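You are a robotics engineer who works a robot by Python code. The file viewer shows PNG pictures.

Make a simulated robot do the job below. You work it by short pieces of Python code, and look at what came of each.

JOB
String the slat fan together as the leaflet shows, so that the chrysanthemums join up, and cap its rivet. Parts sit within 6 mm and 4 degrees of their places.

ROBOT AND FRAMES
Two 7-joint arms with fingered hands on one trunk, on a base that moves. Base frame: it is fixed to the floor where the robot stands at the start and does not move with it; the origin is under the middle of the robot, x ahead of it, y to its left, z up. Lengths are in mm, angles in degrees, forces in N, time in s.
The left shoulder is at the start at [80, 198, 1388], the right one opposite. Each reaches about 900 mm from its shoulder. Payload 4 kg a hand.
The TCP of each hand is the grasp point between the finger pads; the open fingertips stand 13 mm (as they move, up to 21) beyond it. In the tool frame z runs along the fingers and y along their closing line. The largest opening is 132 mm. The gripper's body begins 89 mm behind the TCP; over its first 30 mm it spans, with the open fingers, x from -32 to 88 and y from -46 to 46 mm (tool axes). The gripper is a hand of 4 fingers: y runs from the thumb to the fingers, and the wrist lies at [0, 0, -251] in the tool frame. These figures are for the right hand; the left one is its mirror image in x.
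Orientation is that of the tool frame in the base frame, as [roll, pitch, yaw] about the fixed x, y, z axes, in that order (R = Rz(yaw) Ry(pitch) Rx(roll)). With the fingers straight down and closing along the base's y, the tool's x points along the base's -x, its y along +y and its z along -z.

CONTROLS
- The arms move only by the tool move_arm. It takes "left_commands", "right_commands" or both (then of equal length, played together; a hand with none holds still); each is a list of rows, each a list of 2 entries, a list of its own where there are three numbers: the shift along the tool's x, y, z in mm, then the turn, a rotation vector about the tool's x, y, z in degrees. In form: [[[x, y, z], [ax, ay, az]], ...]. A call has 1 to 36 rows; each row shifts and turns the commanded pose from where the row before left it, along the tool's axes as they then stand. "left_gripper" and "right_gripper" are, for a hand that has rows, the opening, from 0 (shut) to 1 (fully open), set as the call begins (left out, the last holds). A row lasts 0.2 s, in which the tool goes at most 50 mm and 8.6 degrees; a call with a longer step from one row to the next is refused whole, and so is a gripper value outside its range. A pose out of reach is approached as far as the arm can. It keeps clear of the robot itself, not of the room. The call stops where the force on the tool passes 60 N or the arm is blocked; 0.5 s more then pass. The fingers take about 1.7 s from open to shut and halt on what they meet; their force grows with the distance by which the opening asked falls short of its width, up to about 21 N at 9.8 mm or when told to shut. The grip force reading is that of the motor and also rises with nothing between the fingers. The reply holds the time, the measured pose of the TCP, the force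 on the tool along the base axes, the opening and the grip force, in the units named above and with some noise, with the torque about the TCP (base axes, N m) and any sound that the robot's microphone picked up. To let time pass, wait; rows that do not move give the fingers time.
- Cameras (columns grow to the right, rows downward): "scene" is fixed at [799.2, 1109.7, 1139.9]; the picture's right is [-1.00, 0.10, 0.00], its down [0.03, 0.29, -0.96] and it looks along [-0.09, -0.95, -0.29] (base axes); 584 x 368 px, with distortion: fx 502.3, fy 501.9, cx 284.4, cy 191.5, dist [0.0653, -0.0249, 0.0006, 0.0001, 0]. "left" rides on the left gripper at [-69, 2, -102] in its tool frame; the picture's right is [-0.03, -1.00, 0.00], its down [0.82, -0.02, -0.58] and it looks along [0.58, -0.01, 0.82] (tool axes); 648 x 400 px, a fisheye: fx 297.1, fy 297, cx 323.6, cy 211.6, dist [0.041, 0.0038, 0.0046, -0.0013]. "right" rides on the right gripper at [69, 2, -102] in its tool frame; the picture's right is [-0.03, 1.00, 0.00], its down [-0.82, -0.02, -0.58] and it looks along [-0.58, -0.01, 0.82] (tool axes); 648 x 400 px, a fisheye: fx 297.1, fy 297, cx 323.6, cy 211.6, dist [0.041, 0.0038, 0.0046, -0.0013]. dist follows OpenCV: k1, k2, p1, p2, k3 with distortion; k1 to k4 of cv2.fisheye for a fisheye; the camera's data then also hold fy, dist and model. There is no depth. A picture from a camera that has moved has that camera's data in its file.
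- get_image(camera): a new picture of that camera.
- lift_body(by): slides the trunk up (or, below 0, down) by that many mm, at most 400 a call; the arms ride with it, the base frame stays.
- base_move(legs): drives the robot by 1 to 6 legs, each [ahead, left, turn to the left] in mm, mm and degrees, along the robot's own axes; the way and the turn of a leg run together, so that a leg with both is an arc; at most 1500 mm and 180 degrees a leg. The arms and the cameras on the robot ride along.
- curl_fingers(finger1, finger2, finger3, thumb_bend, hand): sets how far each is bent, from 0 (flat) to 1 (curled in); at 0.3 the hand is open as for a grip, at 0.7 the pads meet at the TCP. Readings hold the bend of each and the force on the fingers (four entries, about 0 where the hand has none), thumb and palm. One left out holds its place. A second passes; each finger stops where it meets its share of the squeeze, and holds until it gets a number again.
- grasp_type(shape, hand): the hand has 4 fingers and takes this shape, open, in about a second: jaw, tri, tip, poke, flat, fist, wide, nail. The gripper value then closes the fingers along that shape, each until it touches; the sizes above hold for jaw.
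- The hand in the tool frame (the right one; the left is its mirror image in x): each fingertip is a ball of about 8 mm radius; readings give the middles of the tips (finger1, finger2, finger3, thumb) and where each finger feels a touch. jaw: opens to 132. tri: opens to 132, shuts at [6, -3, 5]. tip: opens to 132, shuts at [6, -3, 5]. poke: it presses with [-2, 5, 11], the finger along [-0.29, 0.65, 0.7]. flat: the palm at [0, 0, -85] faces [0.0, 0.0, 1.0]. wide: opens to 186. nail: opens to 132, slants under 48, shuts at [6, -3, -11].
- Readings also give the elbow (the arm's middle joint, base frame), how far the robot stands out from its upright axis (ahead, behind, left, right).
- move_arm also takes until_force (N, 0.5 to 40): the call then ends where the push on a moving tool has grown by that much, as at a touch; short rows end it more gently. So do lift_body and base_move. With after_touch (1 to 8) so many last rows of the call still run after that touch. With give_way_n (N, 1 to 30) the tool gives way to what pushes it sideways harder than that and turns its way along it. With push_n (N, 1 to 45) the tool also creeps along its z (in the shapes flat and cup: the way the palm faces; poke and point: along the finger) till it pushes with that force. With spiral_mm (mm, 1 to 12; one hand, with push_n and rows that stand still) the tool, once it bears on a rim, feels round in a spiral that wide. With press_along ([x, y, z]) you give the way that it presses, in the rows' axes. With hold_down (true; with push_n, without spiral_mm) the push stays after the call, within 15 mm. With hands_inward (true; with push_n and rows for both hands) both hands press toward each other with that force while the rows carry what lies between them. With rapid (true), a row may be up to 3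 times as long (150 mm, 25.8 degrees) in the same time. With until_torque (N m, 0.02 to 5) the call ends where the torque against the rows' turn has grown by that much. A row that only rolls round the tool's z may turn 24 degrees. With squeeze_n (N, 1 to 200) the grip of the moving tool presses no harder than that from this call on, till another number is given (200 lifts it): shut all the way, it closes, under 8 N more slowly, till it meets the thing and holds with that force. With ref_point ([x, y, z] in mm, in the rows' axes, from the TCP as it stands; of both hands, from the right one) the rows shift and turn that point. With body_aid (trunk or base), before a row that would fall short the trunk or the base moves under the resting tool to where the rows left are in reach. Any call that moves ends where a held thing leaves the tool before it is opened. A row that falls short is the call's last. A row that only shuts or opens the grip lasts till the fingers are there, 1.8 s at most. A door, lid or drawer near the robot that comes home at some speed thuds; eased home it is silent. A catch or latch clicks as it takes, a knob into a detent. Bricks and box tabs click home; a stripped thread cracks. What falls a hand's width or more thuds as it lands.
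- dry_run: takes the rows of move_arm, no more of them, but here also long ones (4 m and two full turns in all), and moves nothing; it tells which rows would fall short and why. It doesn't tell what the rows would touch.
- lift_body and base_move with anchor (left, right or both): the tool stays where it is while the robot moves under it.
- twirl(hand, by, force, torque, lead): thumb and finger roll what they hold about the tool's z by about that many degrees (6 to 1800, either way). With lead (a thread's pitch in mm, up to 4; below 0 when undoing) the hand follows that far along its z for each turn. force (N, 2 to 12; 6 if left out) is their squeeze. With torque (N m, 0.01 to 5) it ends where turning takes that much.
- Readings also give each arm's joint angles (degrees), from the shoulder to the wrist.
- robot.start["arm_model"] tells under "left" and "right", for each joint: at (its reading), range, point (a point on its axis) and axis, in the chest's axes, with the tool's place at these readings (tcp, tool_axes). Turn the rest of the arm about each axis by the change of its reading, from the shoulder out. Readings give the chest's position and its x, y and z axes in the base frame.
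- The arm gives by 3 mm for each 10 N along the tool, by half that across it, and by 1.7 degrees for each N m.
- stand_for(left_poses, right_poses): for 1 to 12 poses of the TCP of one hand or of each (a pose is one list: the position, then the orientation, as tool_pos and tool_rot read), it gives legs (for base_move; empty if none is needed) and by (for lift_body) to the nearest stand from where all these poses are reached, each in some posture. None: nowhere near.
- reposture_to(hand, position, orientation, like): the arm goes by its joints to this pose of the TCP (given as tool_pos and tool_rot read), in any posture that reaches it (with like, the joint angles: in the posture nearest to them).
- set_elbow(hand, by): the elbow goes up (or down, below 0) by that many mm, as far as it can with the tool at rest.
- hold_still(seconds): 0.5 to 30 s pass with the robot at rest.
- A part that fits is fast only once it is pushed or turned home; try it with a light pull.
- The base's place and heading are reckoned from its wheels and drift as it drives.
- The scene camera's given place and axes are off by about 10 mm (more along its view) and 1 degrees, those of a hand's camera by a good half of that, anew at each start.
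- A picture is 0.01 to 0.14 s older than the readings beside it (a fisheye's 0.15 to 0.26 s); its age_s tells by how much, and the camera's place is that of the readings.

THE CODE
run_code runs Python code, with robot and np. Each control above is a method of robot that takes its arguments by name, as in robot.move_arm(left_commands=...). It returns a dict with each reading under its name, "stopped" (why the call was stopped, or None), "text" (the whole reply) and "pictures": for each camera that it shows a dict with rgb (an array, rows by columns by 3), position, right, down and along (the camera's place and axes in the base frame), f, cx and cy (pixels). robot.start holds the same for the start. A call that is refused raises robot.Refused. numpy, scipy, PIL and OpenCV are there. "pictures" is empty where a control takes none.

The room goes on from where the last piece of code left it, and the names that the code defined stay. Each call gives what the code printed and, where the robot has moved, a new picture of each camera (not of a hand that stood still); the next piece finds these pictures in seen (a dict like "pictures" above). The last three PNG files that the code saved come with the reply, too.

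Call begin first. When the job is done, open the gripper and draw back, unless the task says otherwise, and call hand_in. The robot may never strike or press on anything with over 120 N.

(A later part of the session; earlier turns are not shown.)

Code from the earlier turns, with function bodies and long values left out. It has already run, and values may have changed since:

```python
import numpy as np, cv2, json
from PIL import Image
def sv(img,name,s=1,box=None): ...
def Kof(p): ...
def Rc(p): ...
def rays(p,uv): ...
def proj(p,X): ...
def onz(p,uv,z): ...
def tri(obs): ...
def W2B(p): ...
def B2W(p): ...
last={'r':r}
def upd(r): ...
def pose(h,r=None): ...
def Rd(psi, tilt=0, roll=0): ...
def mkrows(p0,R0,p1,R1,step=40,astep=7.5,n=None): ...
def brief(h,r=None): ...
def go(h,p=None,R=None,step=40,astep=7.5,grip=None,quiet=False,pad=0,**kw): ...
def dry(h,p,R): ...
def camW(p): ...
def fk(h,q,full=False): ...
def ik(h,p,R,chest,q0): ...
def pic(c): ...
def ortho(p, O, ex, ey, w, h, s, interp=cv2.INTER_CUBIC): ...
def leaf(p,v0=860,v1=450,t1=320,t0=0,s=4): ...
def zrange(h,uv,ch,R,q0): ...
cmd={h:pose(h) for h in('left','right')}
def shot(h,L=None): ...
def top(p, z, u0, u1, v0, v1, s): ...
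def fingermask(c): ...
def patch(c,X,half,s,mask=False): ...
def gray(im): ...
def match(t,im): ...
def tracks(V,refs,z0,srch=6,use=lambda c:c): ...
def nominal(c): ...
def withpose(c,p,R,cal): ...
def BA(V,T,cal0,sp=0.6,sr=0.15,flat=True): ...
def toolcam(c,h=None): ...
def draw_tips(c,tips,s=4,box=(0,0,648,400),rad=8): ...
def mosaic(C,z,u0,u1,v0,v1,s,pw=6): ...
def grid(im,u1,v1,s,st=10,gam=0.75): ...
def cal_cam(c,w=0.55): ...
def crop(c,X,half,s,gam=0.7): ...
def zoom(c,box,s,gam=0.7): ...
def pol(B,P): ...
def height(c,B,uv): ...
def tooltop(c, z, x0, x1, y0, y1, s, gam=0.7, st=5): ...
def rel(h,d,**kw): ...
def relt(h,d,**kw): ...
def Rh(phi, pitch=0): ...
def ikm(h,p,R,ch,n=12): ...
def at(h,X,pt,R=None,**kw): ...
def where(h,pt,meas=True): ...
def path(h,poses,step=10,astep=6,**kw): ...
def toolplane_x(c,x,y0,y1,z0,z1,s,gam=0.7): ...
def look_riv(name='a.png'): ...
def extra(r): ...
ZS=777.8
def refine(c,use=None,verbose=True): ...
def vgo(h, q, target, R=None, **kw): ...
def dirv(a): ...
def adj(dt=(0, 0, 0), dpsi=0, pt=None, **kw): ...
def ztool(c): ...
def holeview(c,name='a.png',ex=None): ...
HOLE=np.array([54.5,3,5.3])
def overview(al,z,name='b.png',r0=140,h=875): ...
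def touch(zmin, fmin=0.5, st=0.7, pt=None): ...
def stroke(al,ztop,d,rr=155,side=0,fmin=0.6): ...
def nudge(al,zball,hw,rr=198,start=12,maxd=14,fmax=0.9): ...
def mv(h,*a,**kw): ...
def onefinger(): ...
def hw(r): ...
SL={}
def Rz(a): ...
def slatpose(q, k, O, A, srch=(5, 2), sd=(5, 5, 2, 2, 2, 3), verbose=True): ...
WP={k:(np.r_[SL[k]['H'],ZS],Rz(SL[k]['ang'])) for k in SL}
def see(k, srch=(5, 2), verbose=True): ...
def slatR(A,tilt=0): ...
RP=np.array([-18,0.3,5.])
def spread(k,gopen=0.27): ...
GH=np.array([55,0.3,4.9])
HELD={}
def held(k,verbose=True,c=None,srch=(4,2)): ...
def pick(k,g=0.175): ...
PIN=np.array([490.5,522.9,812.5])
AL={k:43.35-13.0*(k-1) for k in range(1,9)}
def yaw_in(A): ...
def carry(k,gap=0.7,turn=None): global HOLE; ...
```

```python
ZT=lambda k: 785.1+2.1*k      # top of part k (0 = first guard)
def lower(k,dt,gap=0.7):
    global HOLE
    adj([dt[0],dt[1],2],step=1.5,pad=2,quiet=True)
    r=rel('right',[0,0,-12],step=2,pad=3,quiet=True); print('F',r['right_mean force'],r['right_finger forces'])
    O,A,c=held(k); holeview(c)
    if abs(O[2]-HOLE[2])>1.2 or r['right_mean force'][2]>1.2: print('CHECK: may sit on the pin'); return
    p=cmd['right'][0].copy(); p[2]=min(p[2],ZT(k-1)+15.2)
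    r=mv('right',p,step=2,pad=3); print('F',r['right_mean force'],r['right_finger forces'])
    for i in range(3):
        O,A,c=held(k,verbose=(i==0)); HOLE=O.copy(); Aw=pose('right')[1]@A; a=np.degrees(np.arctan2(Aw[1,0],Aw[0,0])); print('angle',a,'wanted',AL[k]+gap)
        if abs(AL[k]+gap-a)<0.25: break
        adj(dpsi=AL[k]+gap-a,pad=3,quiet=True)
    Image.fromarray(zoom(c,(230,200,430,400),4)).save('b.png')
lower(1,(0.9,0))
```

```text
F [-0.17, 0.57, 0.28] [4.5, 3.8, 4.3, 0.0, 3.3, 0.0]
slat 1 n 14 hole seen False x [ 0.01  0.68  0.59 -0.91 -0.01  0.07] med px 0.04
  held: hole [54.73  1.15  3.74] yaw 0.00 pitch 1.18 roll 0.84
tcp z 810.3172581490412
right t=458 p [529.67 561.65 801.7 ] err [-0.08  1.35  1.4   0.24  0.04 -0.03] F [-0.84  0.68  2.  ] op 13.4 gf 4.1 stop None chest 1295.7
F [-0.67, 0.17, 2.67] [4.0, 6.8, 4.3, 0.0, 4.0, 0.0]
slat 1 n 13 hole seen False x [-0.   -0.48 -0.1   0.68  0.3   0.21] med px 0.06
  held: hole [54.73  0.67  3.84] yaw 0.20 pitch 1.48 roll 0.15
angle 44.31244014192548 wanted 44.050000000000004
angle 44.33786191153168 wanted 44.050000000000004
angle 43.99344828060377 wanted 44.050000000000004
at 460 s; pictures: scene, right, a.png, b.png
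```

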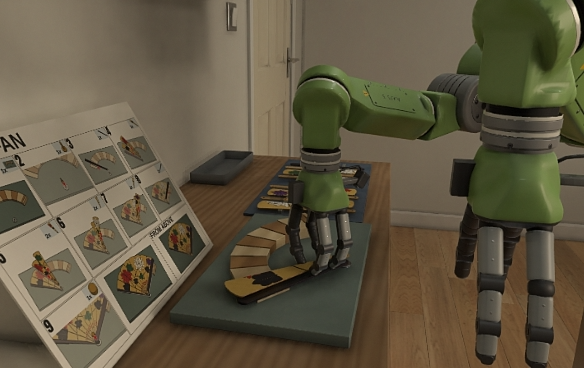

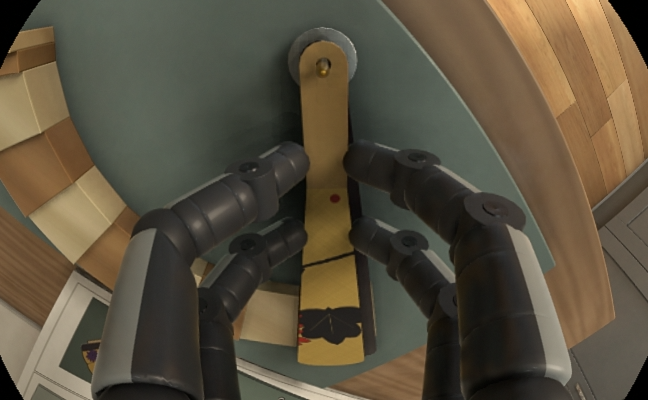

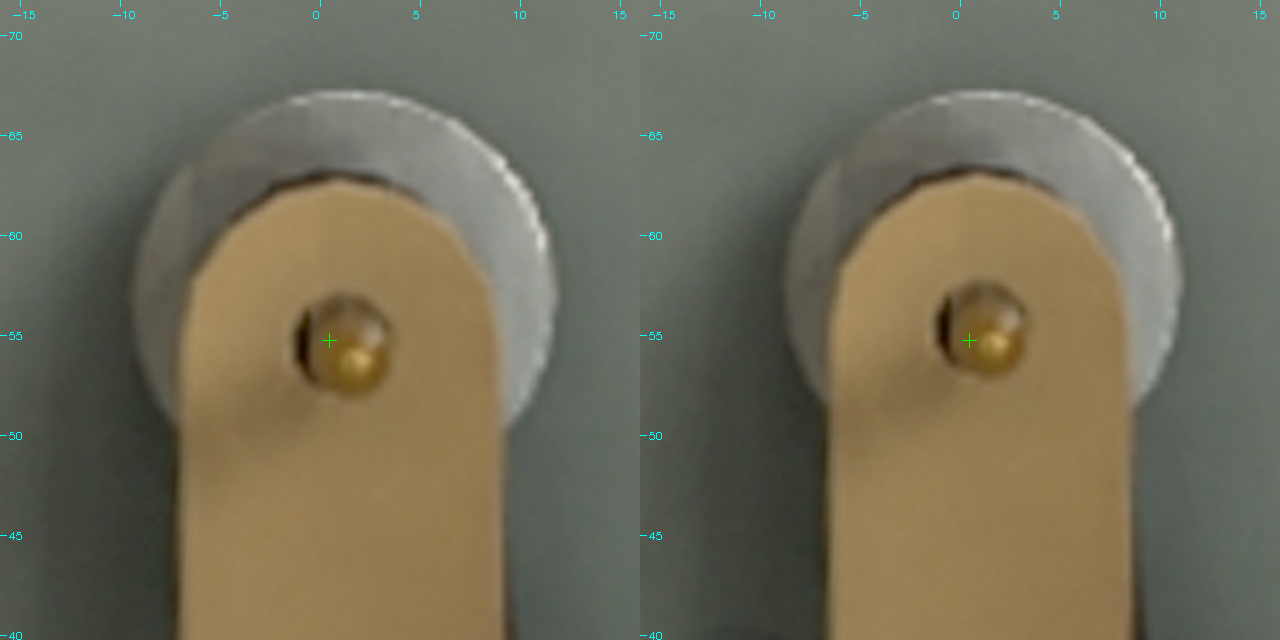

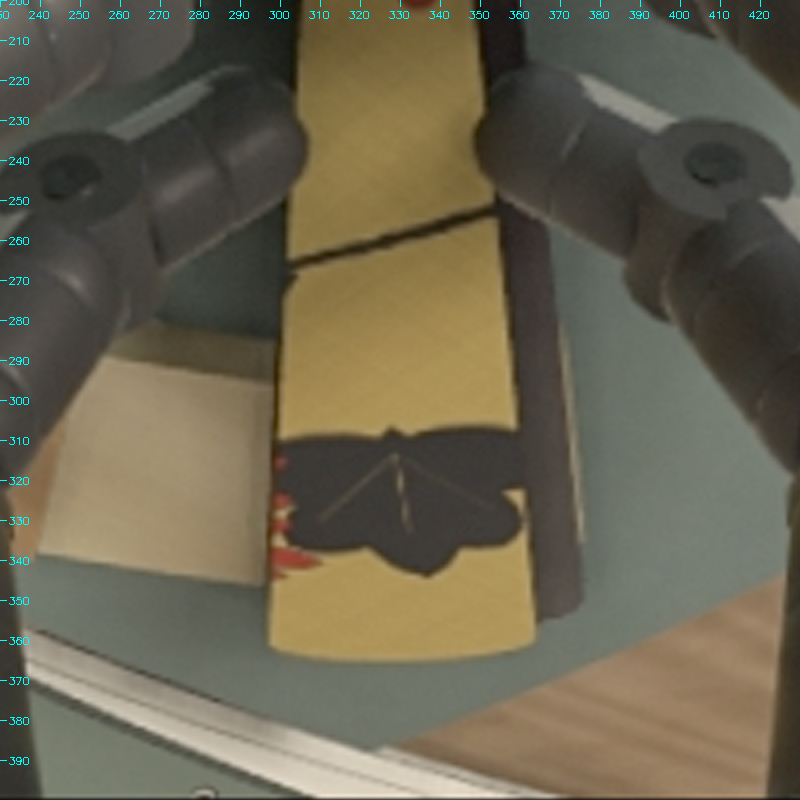

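```python
def release(k,up=0):
    if up: r=rel('right',[0,0,up],step=1,pad=3,quiet=True); print(r['right_mean force'],r['right_finger forces'])
    r=mv('right',grip=0.21,pad=4,quiet=True); print(r['right_finger forces'])
    rel('right',[0,0,35],step=7,quiet=True)
def inspect(k,name='a.png',al=None):
    al=AL[k]-6 if al is None else al
    mv('right',np.r_[(PIN+dirv(al)*70)[:2],880],Rd(180+al),grip=0.9,pad=5,quiet=True)
    c=shot('right'); q=cal_cam(c)
    if k in SL:
        O,A=slatpose(q,k,np.r_[PIN[:2],ZT(k)],Rz(AL[k]+0.7),srch=(6,2),sd=(2,2,2,1,1,3)); print('placed',O,'angle %.2f (riser %.2f) pitch %.2f roll %.2f'%(np.degrees(np.arctan2(A[1,0],A[0,0])),AL[k],np.degrees(np.arcsin(A[2,0])),np.degrees(np.arcsin(A[2,1]))))
    z=ZT(k) if k in SL else ZT(9)
    im=ortho(q,np.r_[PIN[:2],z]+dirv(al)*220+dirv(al+90)*85,-dirv(al+90),-dirv(al),150,238,4.5)
    Image.fromarray((255*(im/255.)**0.7).astype(np.uint8)).save(name); return c
release(1,1.8)
c=inspect(1)
```

```text
[-0.25, 0.05, 0.76] [4.4, 4.0, 4.6, 0.0, 3.6, 0.1]
[0.0, 0.0, 0.0, 0.0, 0.0, 0.0]
slat 1 n 14 hole seen False x [-0.02 -0.15  1.45 -3.94 -0.67 -0.61] med px 0.05
placed [490.59 522.78 788.65] angle 43.47 (riser 43.35) pitch 0.69 roll -3.94
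at 466 s; pictures: scene, right, a.png
```

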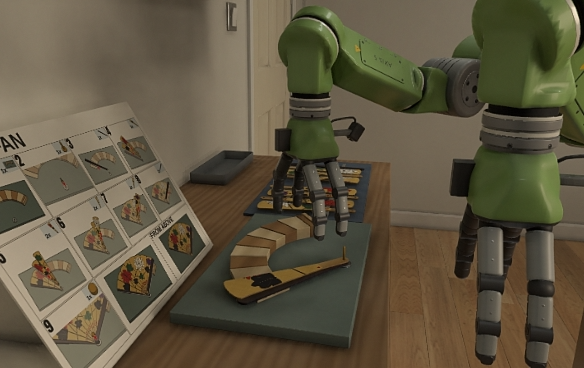

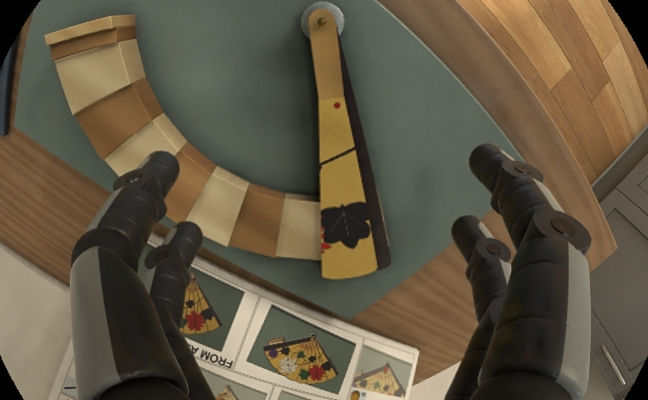

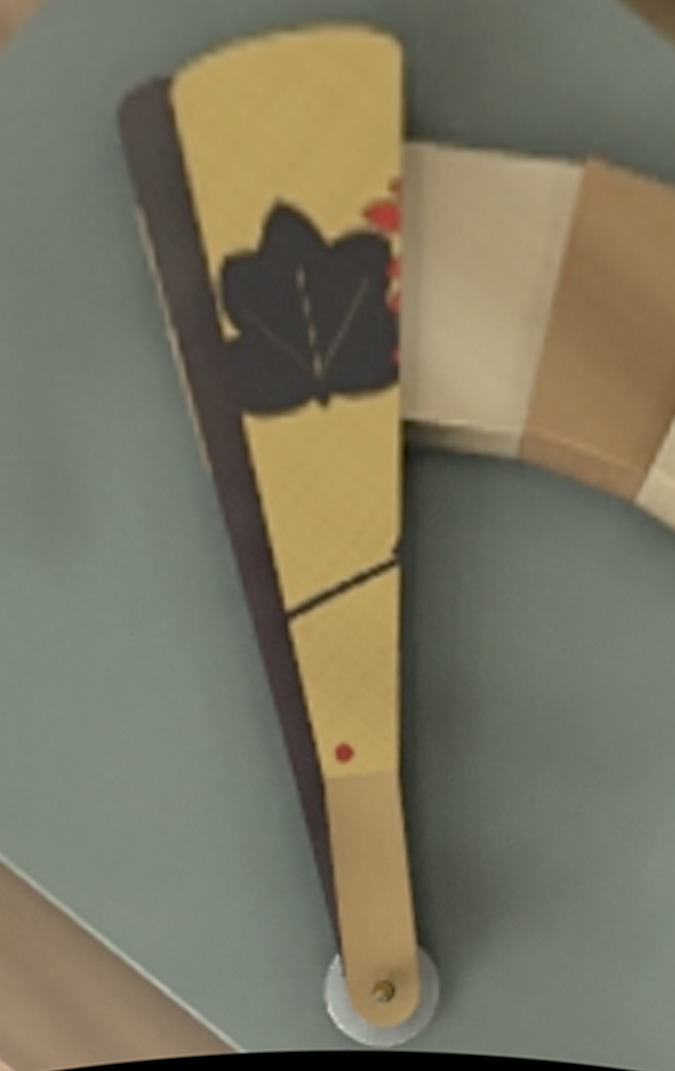

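```python
def thumbonly():
    if last['r']['right_bend'][3]<0.5: mv('right',grip=0.2,pad=6,quiet=True)
    r=upd(robot.curl_fingers(finger1=0.1,finger2=0.1,finger3=0.1,thumb_bend=0.62,hand='right'))
    for i in range(8):
        r=upd(robot.hold_still(seconds=1.0))
        if r['right_bend'][3]>0.595 and max(r['right_bend'][:3])<0.14: break
    print(r['right_fingertips'])
    return np.array([18.0,r['right_fingertips'][3][1],5.3])
PL={}
def placed(k,c=None,srch=(4,2)):
    c=c or shot('right'); q=cal_cam(c); O,A=PL.get(k,(np.r_[PIN[:2],ZT(k)],Rz(AL[k]+0.7)))
    O,A=slatpose(q,k,O,A,srch=srch,sd=(2,2,2,2,1,3),verbose=False); PL[k]=(O,A)
    a=np.degrees([np.arctan2(A[1,0],A[0,0]),np.arcsin(A[2,0]),np.arcsin(A[2,1])]); print('placed',k,O,'angle %.2f pitch %.2f roll %.2f'%tuple(a)); return a
def unhang(k,rr=95,start=10.5,n=9,st=0.7):
    f=thumbonly(); al=AL[k]; R=Rd(180+al,-4,-4); nn=dirv(al+90)
    X=np.r_[(PIN+dirv(al)*rr-nn*(hw(rr)+start))[:2],ZT(k)+4.5]
    at('right',X+[0,0,25],f,R,step=25,quiet=True)
    r=at('right',X,f,R,step=4,pad=3,quiet=True); print('ball',where('right',f),r['right_finger forces']); placed(k)
    for i in range(n):
        r=rel('right',nn*st,pad=3,quiet=True); a=placed(k)
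        if abs(a[2])<1.5 or max(r['right_finger forces'])>1: break
    c=shot('right')
    rel('right',-nn*4,step=2,quiet=True); rel('right',[0,0,35],step=10,quiet=True); return c
c1=unhang(1)
Image.fromarray(zoom(c1,(200,100,440,340),4)).save('b.png')
c=inspect(1)
```

```text
[[18.0, 82.8, -1.2], [-18.0, 83.5, -1.1], [-18.8, -80.6, -0.4], [19.4, -15.6, 1.3]]
ball [576.69 572.96 795.07] [0.1, 0.0, 6.4, 0.1, 0.0, 0.0]
placed 1 [489.67 522.71 787.38] angle 43.40 pitch 0.35 roll -3.76
placed 1 [489.39 522.73 787.13] angle 43.46 pitch 0.47 roll -3.78
slat 1 n 14 hole seen False x [-0.64  0.56  1.07 -4.03 -0.73 -0.73] med px 0.07
placed [489.65 522.86 788.27] angle 43.35 (riser 43.35) pitch 0.75 roll -4.03
at 486 s; pictures: scene, b.png, a.png
```

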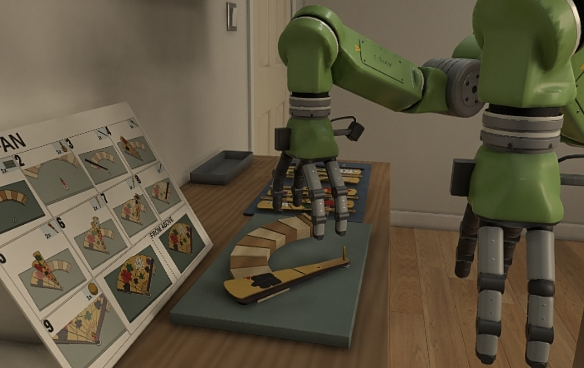

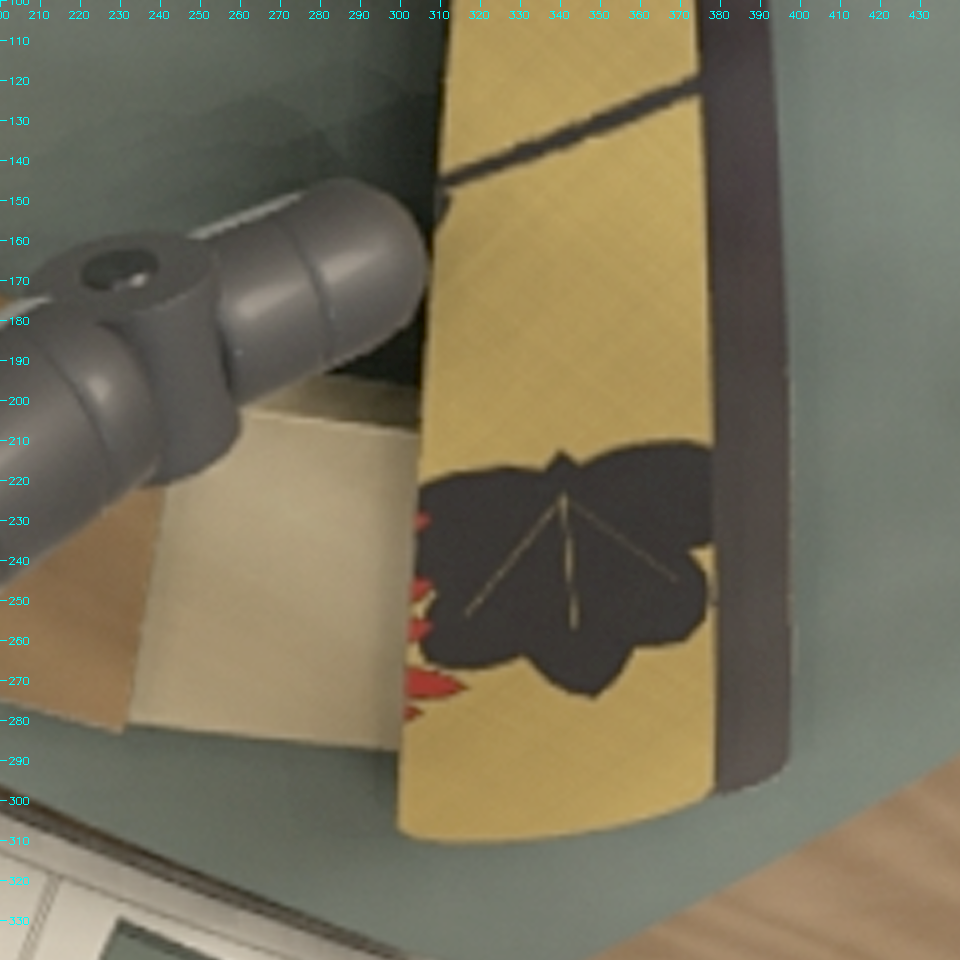

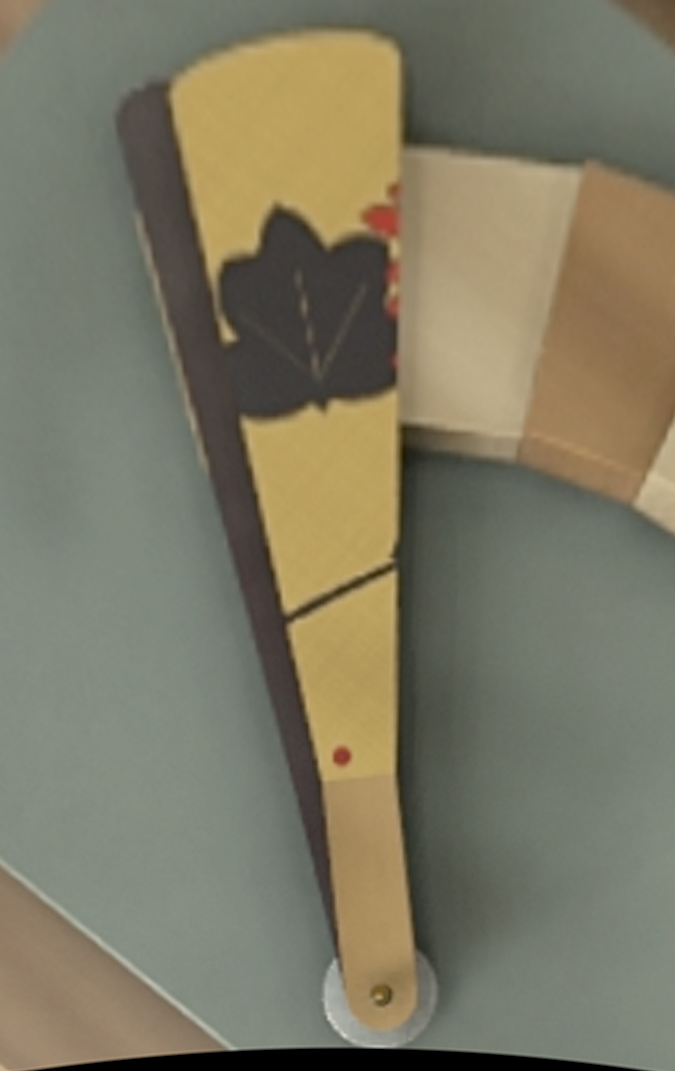

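```python
def unhang(k,rr=88,start=11,n=10,st=0.6):
    r=mv('right',grip=0.35,pad=6,quiet=True); f=np.array([-18.0,r['right_fingertips'][2][1],5.0])
    al=AL[k]; R=Rd(180+al,0,-12); nn=dirv(al+90)
    X=np.r_[(PIN+dirv(al)*rr-nn*(hw(rr)+start))[:2],max(ZT(k)+2,792)]
    at('right',X+[0,0,30],f,R,step=25,quiet=True)
    r=at('right',X,f,R,step=4,pad=3,quiet=True); print('ball',where('right',f),r['right_finger forces']); placed(k)
    for i in range(n):
        r=rel('right',nn*st,pad=3,quiet=True); a=placed(k)
        if abs(a[2])<1.5 or max(r['right_finger forces'])>1: break
    c=shot('right'); print(r['right_finger forces'])
    rel('right',-nn*4,step=2,quiet=True); rel('right',[0,0,40],step=10,quiet=True); return c
c1=unhang(1)
Image.fromarray(zoom(c1,(200,100,440,340),4)).save('b.png')
c=inspect(1)
```

```text
ball [570.39 564.56 791.3 ] [0.0, 0.1, 0.0, 0.0, 0.0, 0.0]
placed 1 [489.72 522.69 787.43] angle 43.24 pitch 0.56 roll -3.98
placed 1 [489.01 522.83 787.81] angle 43.29 pitch 0.48 roll -3.94
placed 1 [489.74 522.8  788.24] angle 43.29 pitch 0.43 roll -3.92
placed 1 [489.3  522.82 788.07] angle 43.37 pitch 0.47 roll -4.02
placed 1 [488.86 523.32 788.32] angle 43.09 pitch 0.30 roll -4.06
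placed 1 [489.73 524.36 788.14] angle 43.36 pitch 0.42 roll -3.93
placed 1 [489.5  524.35 786.89] angle 43.48 pitch 0.35 roll -0.51
[0.0, 0.1, 0.0, 0.1, 0.0, 0.0]
slat 1 n 12 hole seen False x [ 0.04  0.16  0.06 -0.14 -0.26 -0.23] med px 0.04
placed [490.42 523.04 787.26] angle 43.82 (riser 43.35) pitch 0.26 roll -0.14
at 501 s; pictures: scene, b.png, a.png
```

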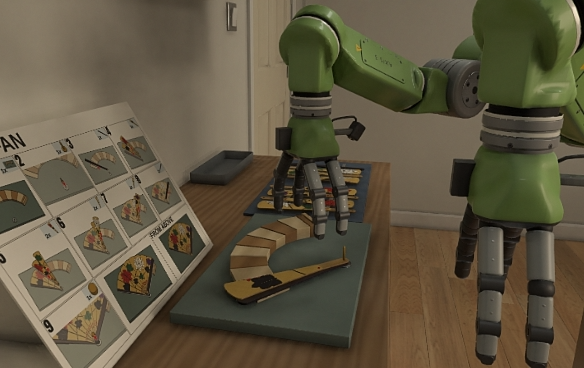

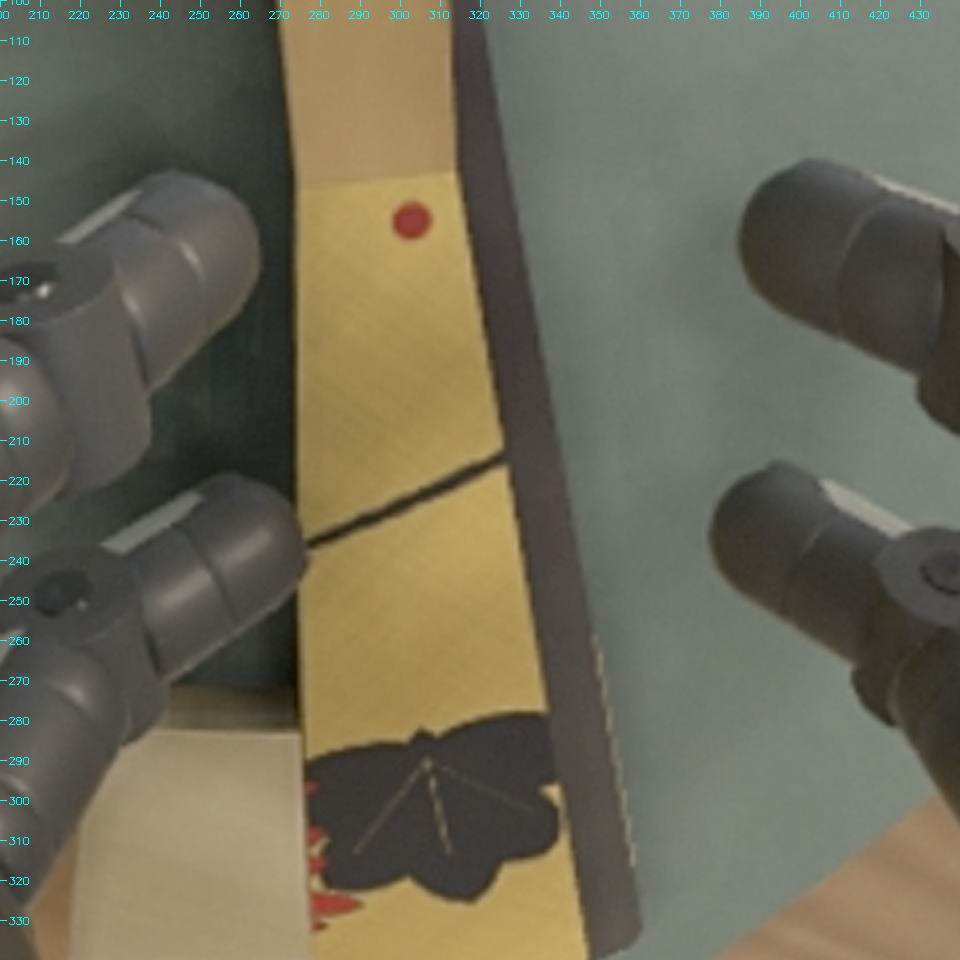

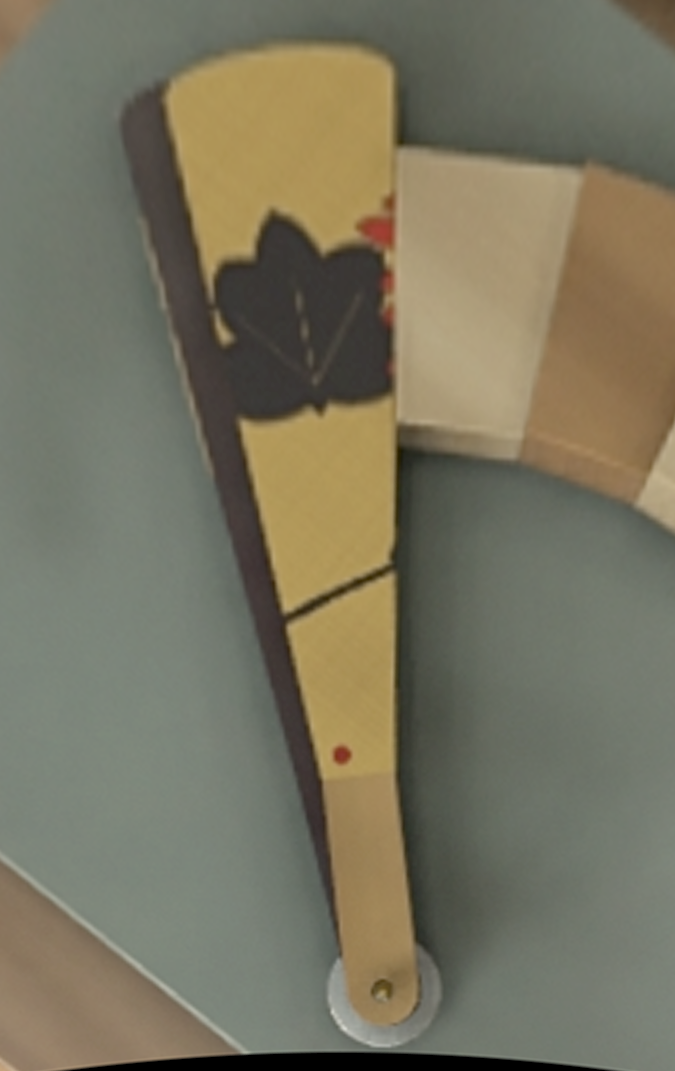

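```python
def goto_slat(k,g=0.18):
    O,A=WP[k]; R=slatR(A); far=O[0]>600
    mv('right',[548,330,865],Rd(180),grip=g,quiet=True)
    if far:
        mv('right',[600,max(O[1],60),860],Rd(270),quiet=True)
        mv('right',np.r_[(O-R@GH)[:2],850],R,quiet=True)
    at('right',O+[0,0,22],GH,R,step=25,pad=3,quiet=True); print(last['r']['right_joint angles'])
goto_slat(2)
spread(2,0.25)
O,A,c=pick(2)
```

```text
[0.2, 4.9, 46.5, 44.7, 140.2, 117.9, -130.4]
slat 2 n 29 hole seen True x [ 0.5   0.9  -0.3   0.1  -0.06 -0.08] med px 0.06
  hole in tool [55.9   1.13 28.22] yaw -0.28 pitch -0.26 roll -0.00
slat 2 n 29 hole seen True x [-0.02  0.48 -0.57  0.12 -0.21  0.06] med px 0.03
  hole in tool [51.18  0.86 29.23] yaw 0.26 pitch -10.17 roll -0.27
[0.0, 0.1, 0.0, 0.0, 0.0, 0.1] 24.0
slat 2 n 29 hole seen True x [-0.62 -0.08  0.52  0.09  0.04 -0.04] med px 0.05
  hole in tool [53.77  0.22 20.48] yaw 0.22 pitch -10.13 roll -0.37
[0.1, 0.1, 0.1, 0.0, 0.0, 0.0] 33.1
slat 2 n 29 hole seen True x [ 0.03 -0.03  0.04  0.01 -0.02 -0.01] med px 0.04
  hole in tool [53.69  0.24 20.62] yaw 0.21 pitch -10.14 roll -0.38
[0.0, 0.0, 0.1, 0.0, 0.0, 0.0] 21.3
slat 2 n 29 hole seen True x [-0.27  0.29  0.56 -0.09  0.2  -0.41] med px 0.05
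  hole in tool [55.34  0.79  6.95] yaw -0.26 pitch -0.13 roll -0.46
  z 5.49 [0.1, 0.1, 0.0, 0.1, 0.0, 0.0]
  z 5.50 [0.1, 0.0, 0.1, 0.0, 0.0, 0.0]
  z 5.30 [0.5, 1.2, 0.0, 0.0, 0.0, 0.1]
[3.6, 5.9, 5.9, 0.1, 3.7, 0.0] 13.0
slat 2 n 29 hole seen True x [0.51 0.18 0.26 0.01 0.18 0.41] med px 0.04
  held: hole [54.33  1.17  5.04] yaw -0.11 pitch -0.03 roll -0.33
[3.7, 4.1, 4.1, 0.0, 3.6, 0.0] 12.7
slat 2 n 29 hole seen True x [ 0.    0.11  0.76 -0.04  0.95 -0.13] med px 0.07
  held: hole [54.33  1.27  4.28] yaw -0.23 pitch 0.92 roll -0.30
at 524 s; pictures: scene, right, a.png
```

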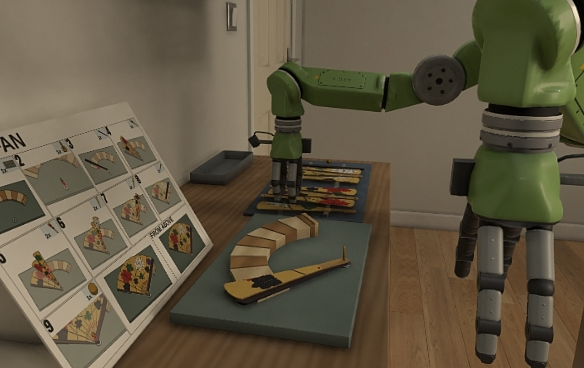

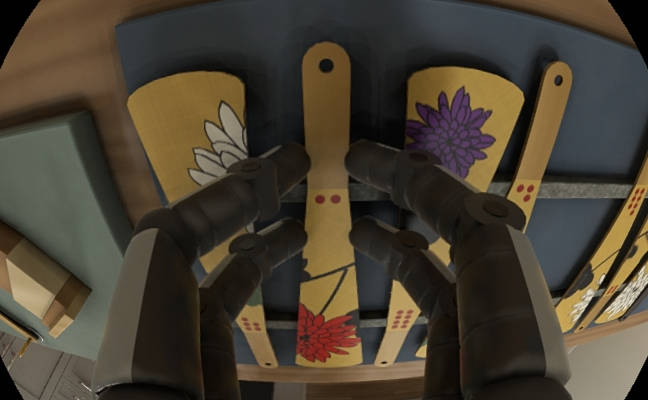

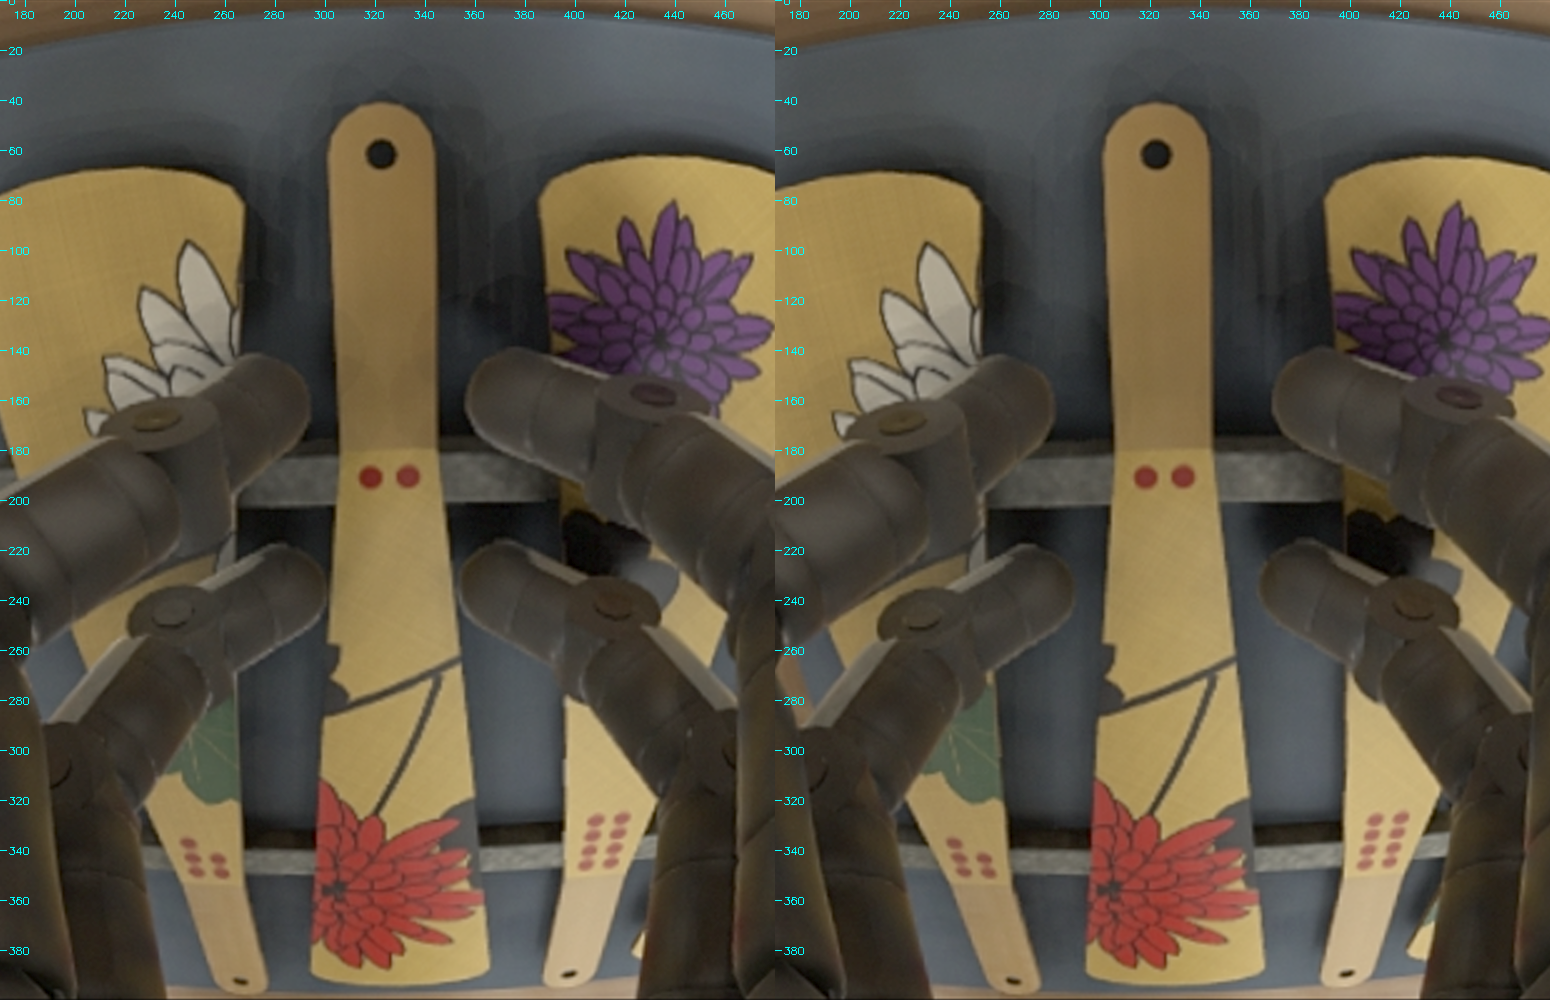

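```python
def turn_for(v): return [([610,max(v,120),838],Rd(300)),([570,max(v,200),842],Rd(230))]
carry(2,gap=1.1,turn=turn_for(200))
```

```text
right t=536 [551.58 557.06 833.5 ] err [ 2.24 -0.6  -1.28] F [-0.64 -0.31  0.2 ] op 11.8 [3.4, 4.4, 4.3, 0.1, 3.3, 0.0]
[]
slat 2 n 30 hole seen False x [ 0.69  0.48 -0.79 -0.32 -0.42 -0.34] med px 0.06
  held: hole [53.65  1.76  5.08] yaw -0.58 pitch 0.50 roll 0.02
slat 2 n 31 hole seen True x [-0.8  -0.8   0.68  0.52 -0.13  0.57] med px 0.06
  held: hole [54.45  0.96  4.39] yaw -0.01 pitch 0.37 roll -0.50
tcp z 825.8468990810367
at 537 s; pictures: scene, right, a.png, b.png
```

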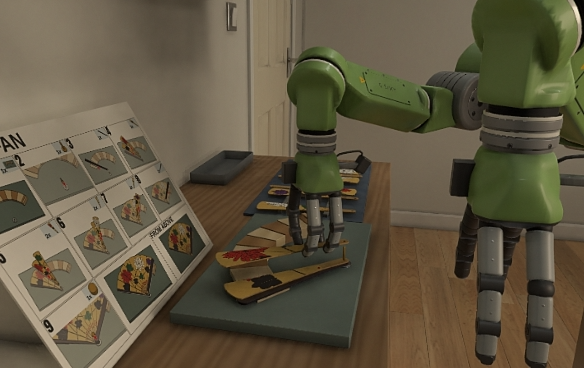

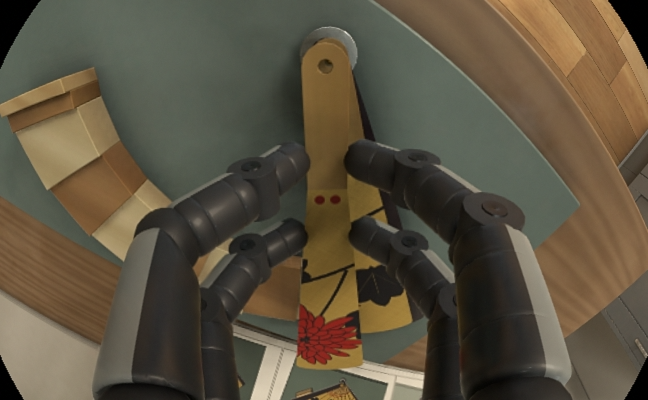

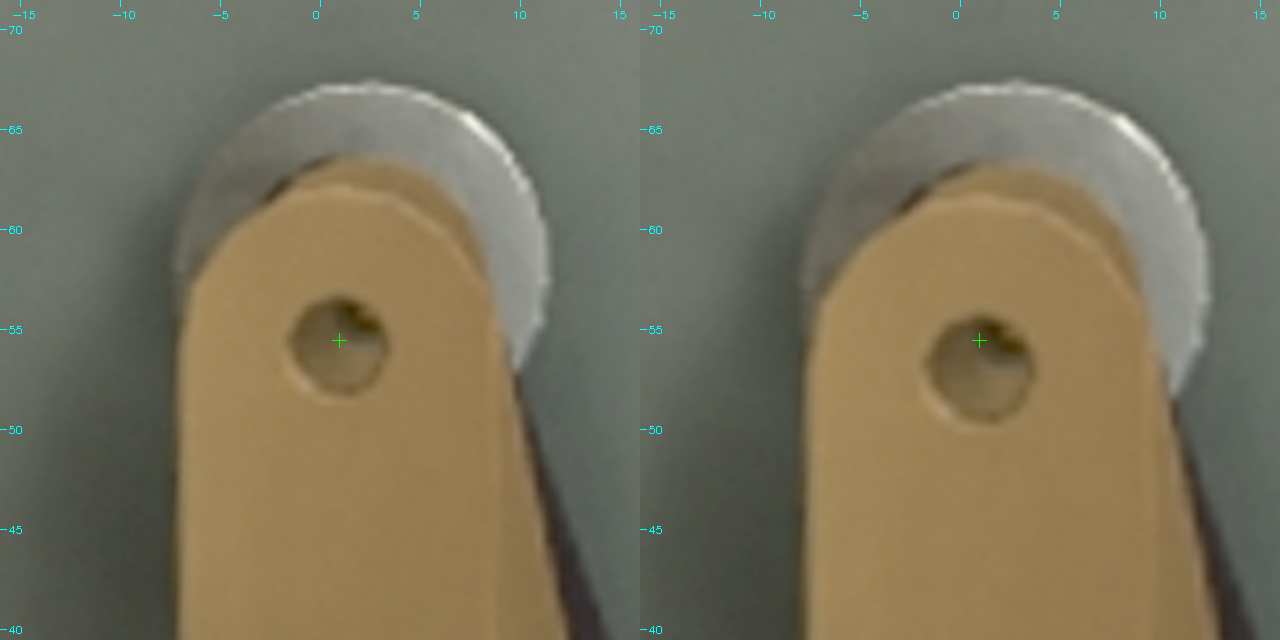

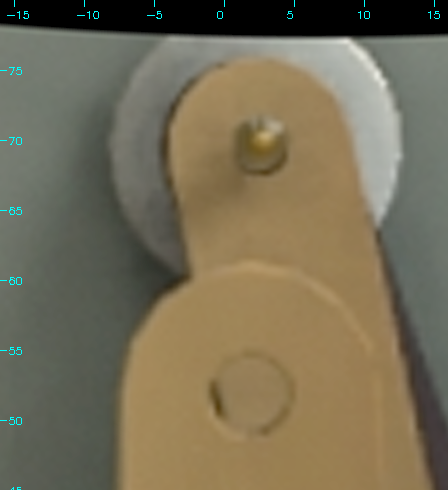

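```python
def lower(k,dt,gap=1.1):
    global HOLE
    adj([dt[0],dt[1],2],step=1.5,pad=2,quiet=True)
    c0=shot('right'); holeview(c0,'c.png')
    zend=ZT(k-1)+17.0
    p=cmd['right'][0].copy(); p[2]=max(p[2]-12,zend+1)
    r=mv('right',p,step=2,pad=3,quiet=True); print('F',r['right_mean force'],r['right_finger forces'])
    O,A,c=held(k); holeview(c)
    if abs(O[2]-HOLE[2])>1.5 or r['right_mean force'][2]>1.2: print('CHECK: may sit on the pin'); return
    p=cmd['right'][0].copy(); p[2]=min(p[2],zend)
    r=mv('right',p,step=2,pad=3); print('F',r['right_mean force'],r['right_finger forces'])
    if r['right_mean force'][2]>0.9: r=rel('right',[0,0,1.3],pad=3,quiet=True); print('F',r['right_mean force'],r['right_finger forces'])
    for i in range(3):
        O,A,c=held(k,verbose=(i==0)); HOLE=O.copy(); Aw=pose('right')[1]@A; a=np.degrees(np.arctan2(Aw[1,0],Aw[0,0])); print('angle',a,'wanted',AL[k]+gap)
        if abs(AL[k]+gap-a)<0.25: break
        adj(dpsi=AL[k]+gap-a,pad=3,quiet=True)
    Image.fromarray(zoom(c,(230,200,430,400),4)).save('b.png')
lower(2,(0.7,1.9))
```

```text
tcp z 823.6614693173713
F [0.54, -0.16, -0.08] [3.4, 4.5, 4.2, 0.0, 3.8, 0.0]
slat 2 n 30 hole seen False x [ 0.96 -0.45 -0.74 -0.06  0.2   0.38] med px 0.05
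  held: hole [53.49  0.52  5.14] yaw 0.38 pitch 0.57 roll -0.44
tcp z 811.3737174804253
right t=542 p [535.09 551.83 803.3 ] err [-0.33  0.67 -0.9  -0.16 -0.04 -0.07] F [ 0.85 -0.04  0.4 ] op 11.6 gf 4.3 stop None chest 1295.3
F [1.26, 0.17, 0.62] [3.5, 4.5, 4.3, 0.0, 4.0, 0.0]
slat 2 n 29 hole seen False x [ 0.48 -0.18  1.    0.09  1.03  0.18] med px 0.06
  held: hole [53.    0.33  4.15] yaw 0.56 pitch 1.59 roll -0.54
angle 32.45182607768615 wanted 31.450000000000003
angle 31.391640877489838 wanted 31.450000000000003
at 543 s; pictures: scene, right, c.png, a.png, b.png
```

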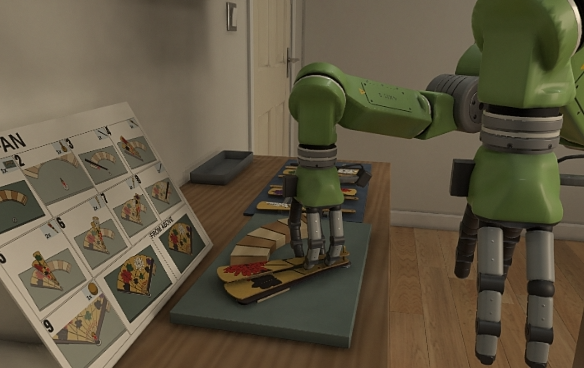

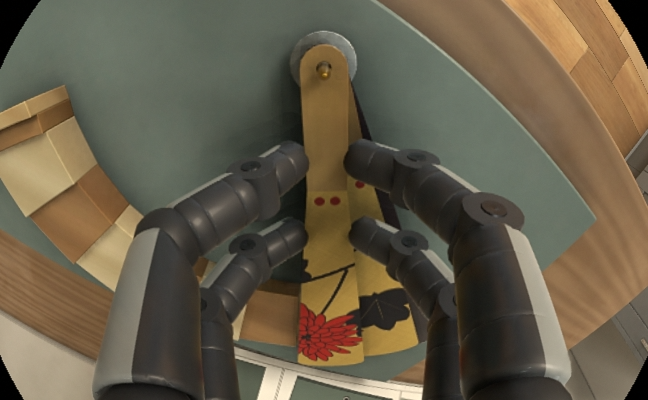

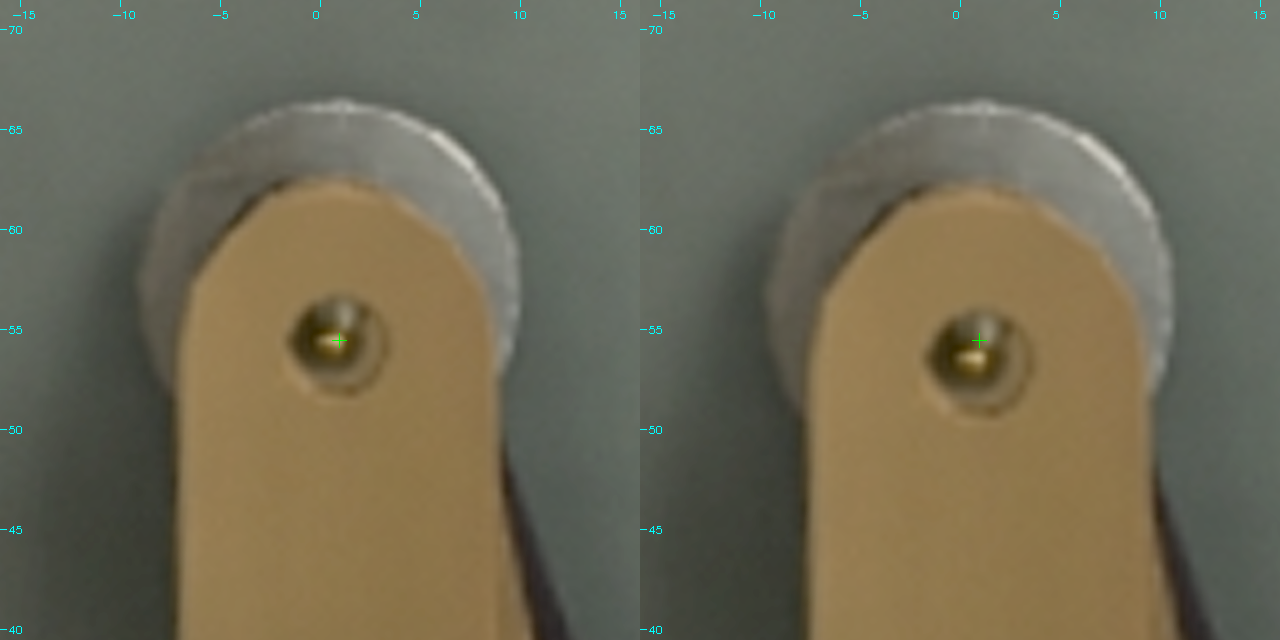

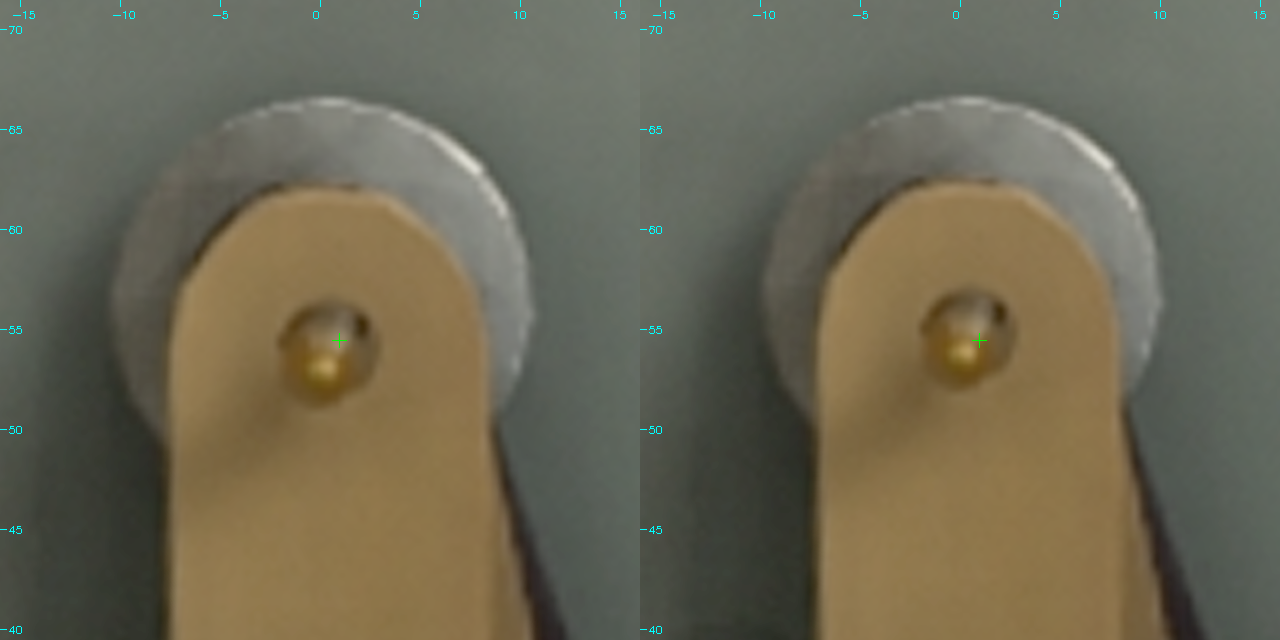

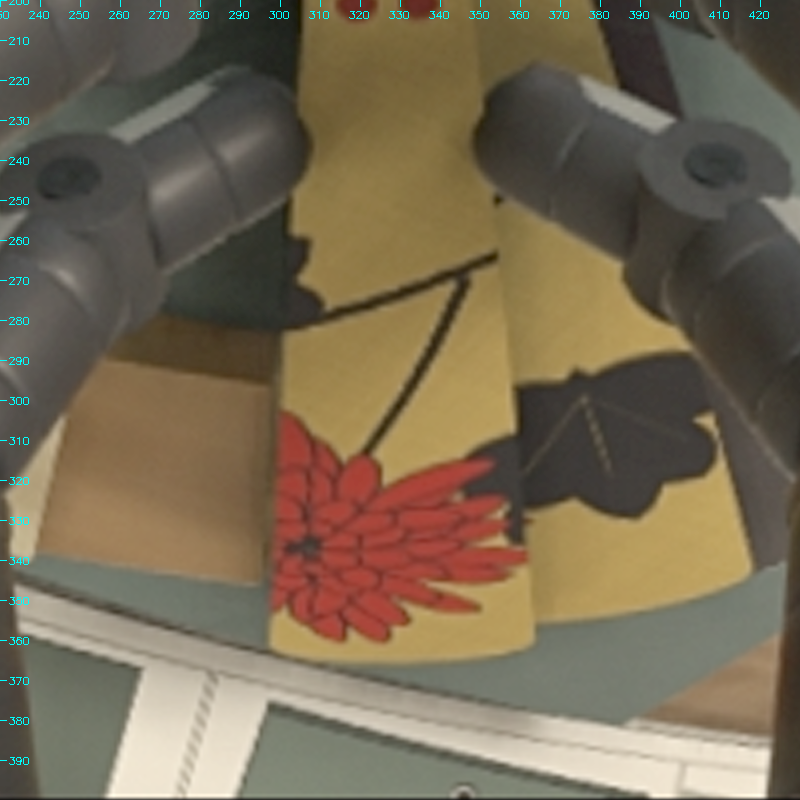

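```python
release(2)
c=inspect(2); placed(1,c)
```

```text
[0.0, 0.0, 0.0, 0.1, 0.1, 0.1]
slat 2 n 30 hole seen False x [-0.19  0.53  0.36  0.17 -0.21  0.37] med px 0.05
placed [490.07 523.25 789.66] angle 31.42 (riser 30.35) pitch 0.21 roll 0.17
placed 1 [490.06 523.57 786.69] angle 43.74 pitch 0.54 roll -0.65
at 548 s; pictures: scene, right, a.png
```

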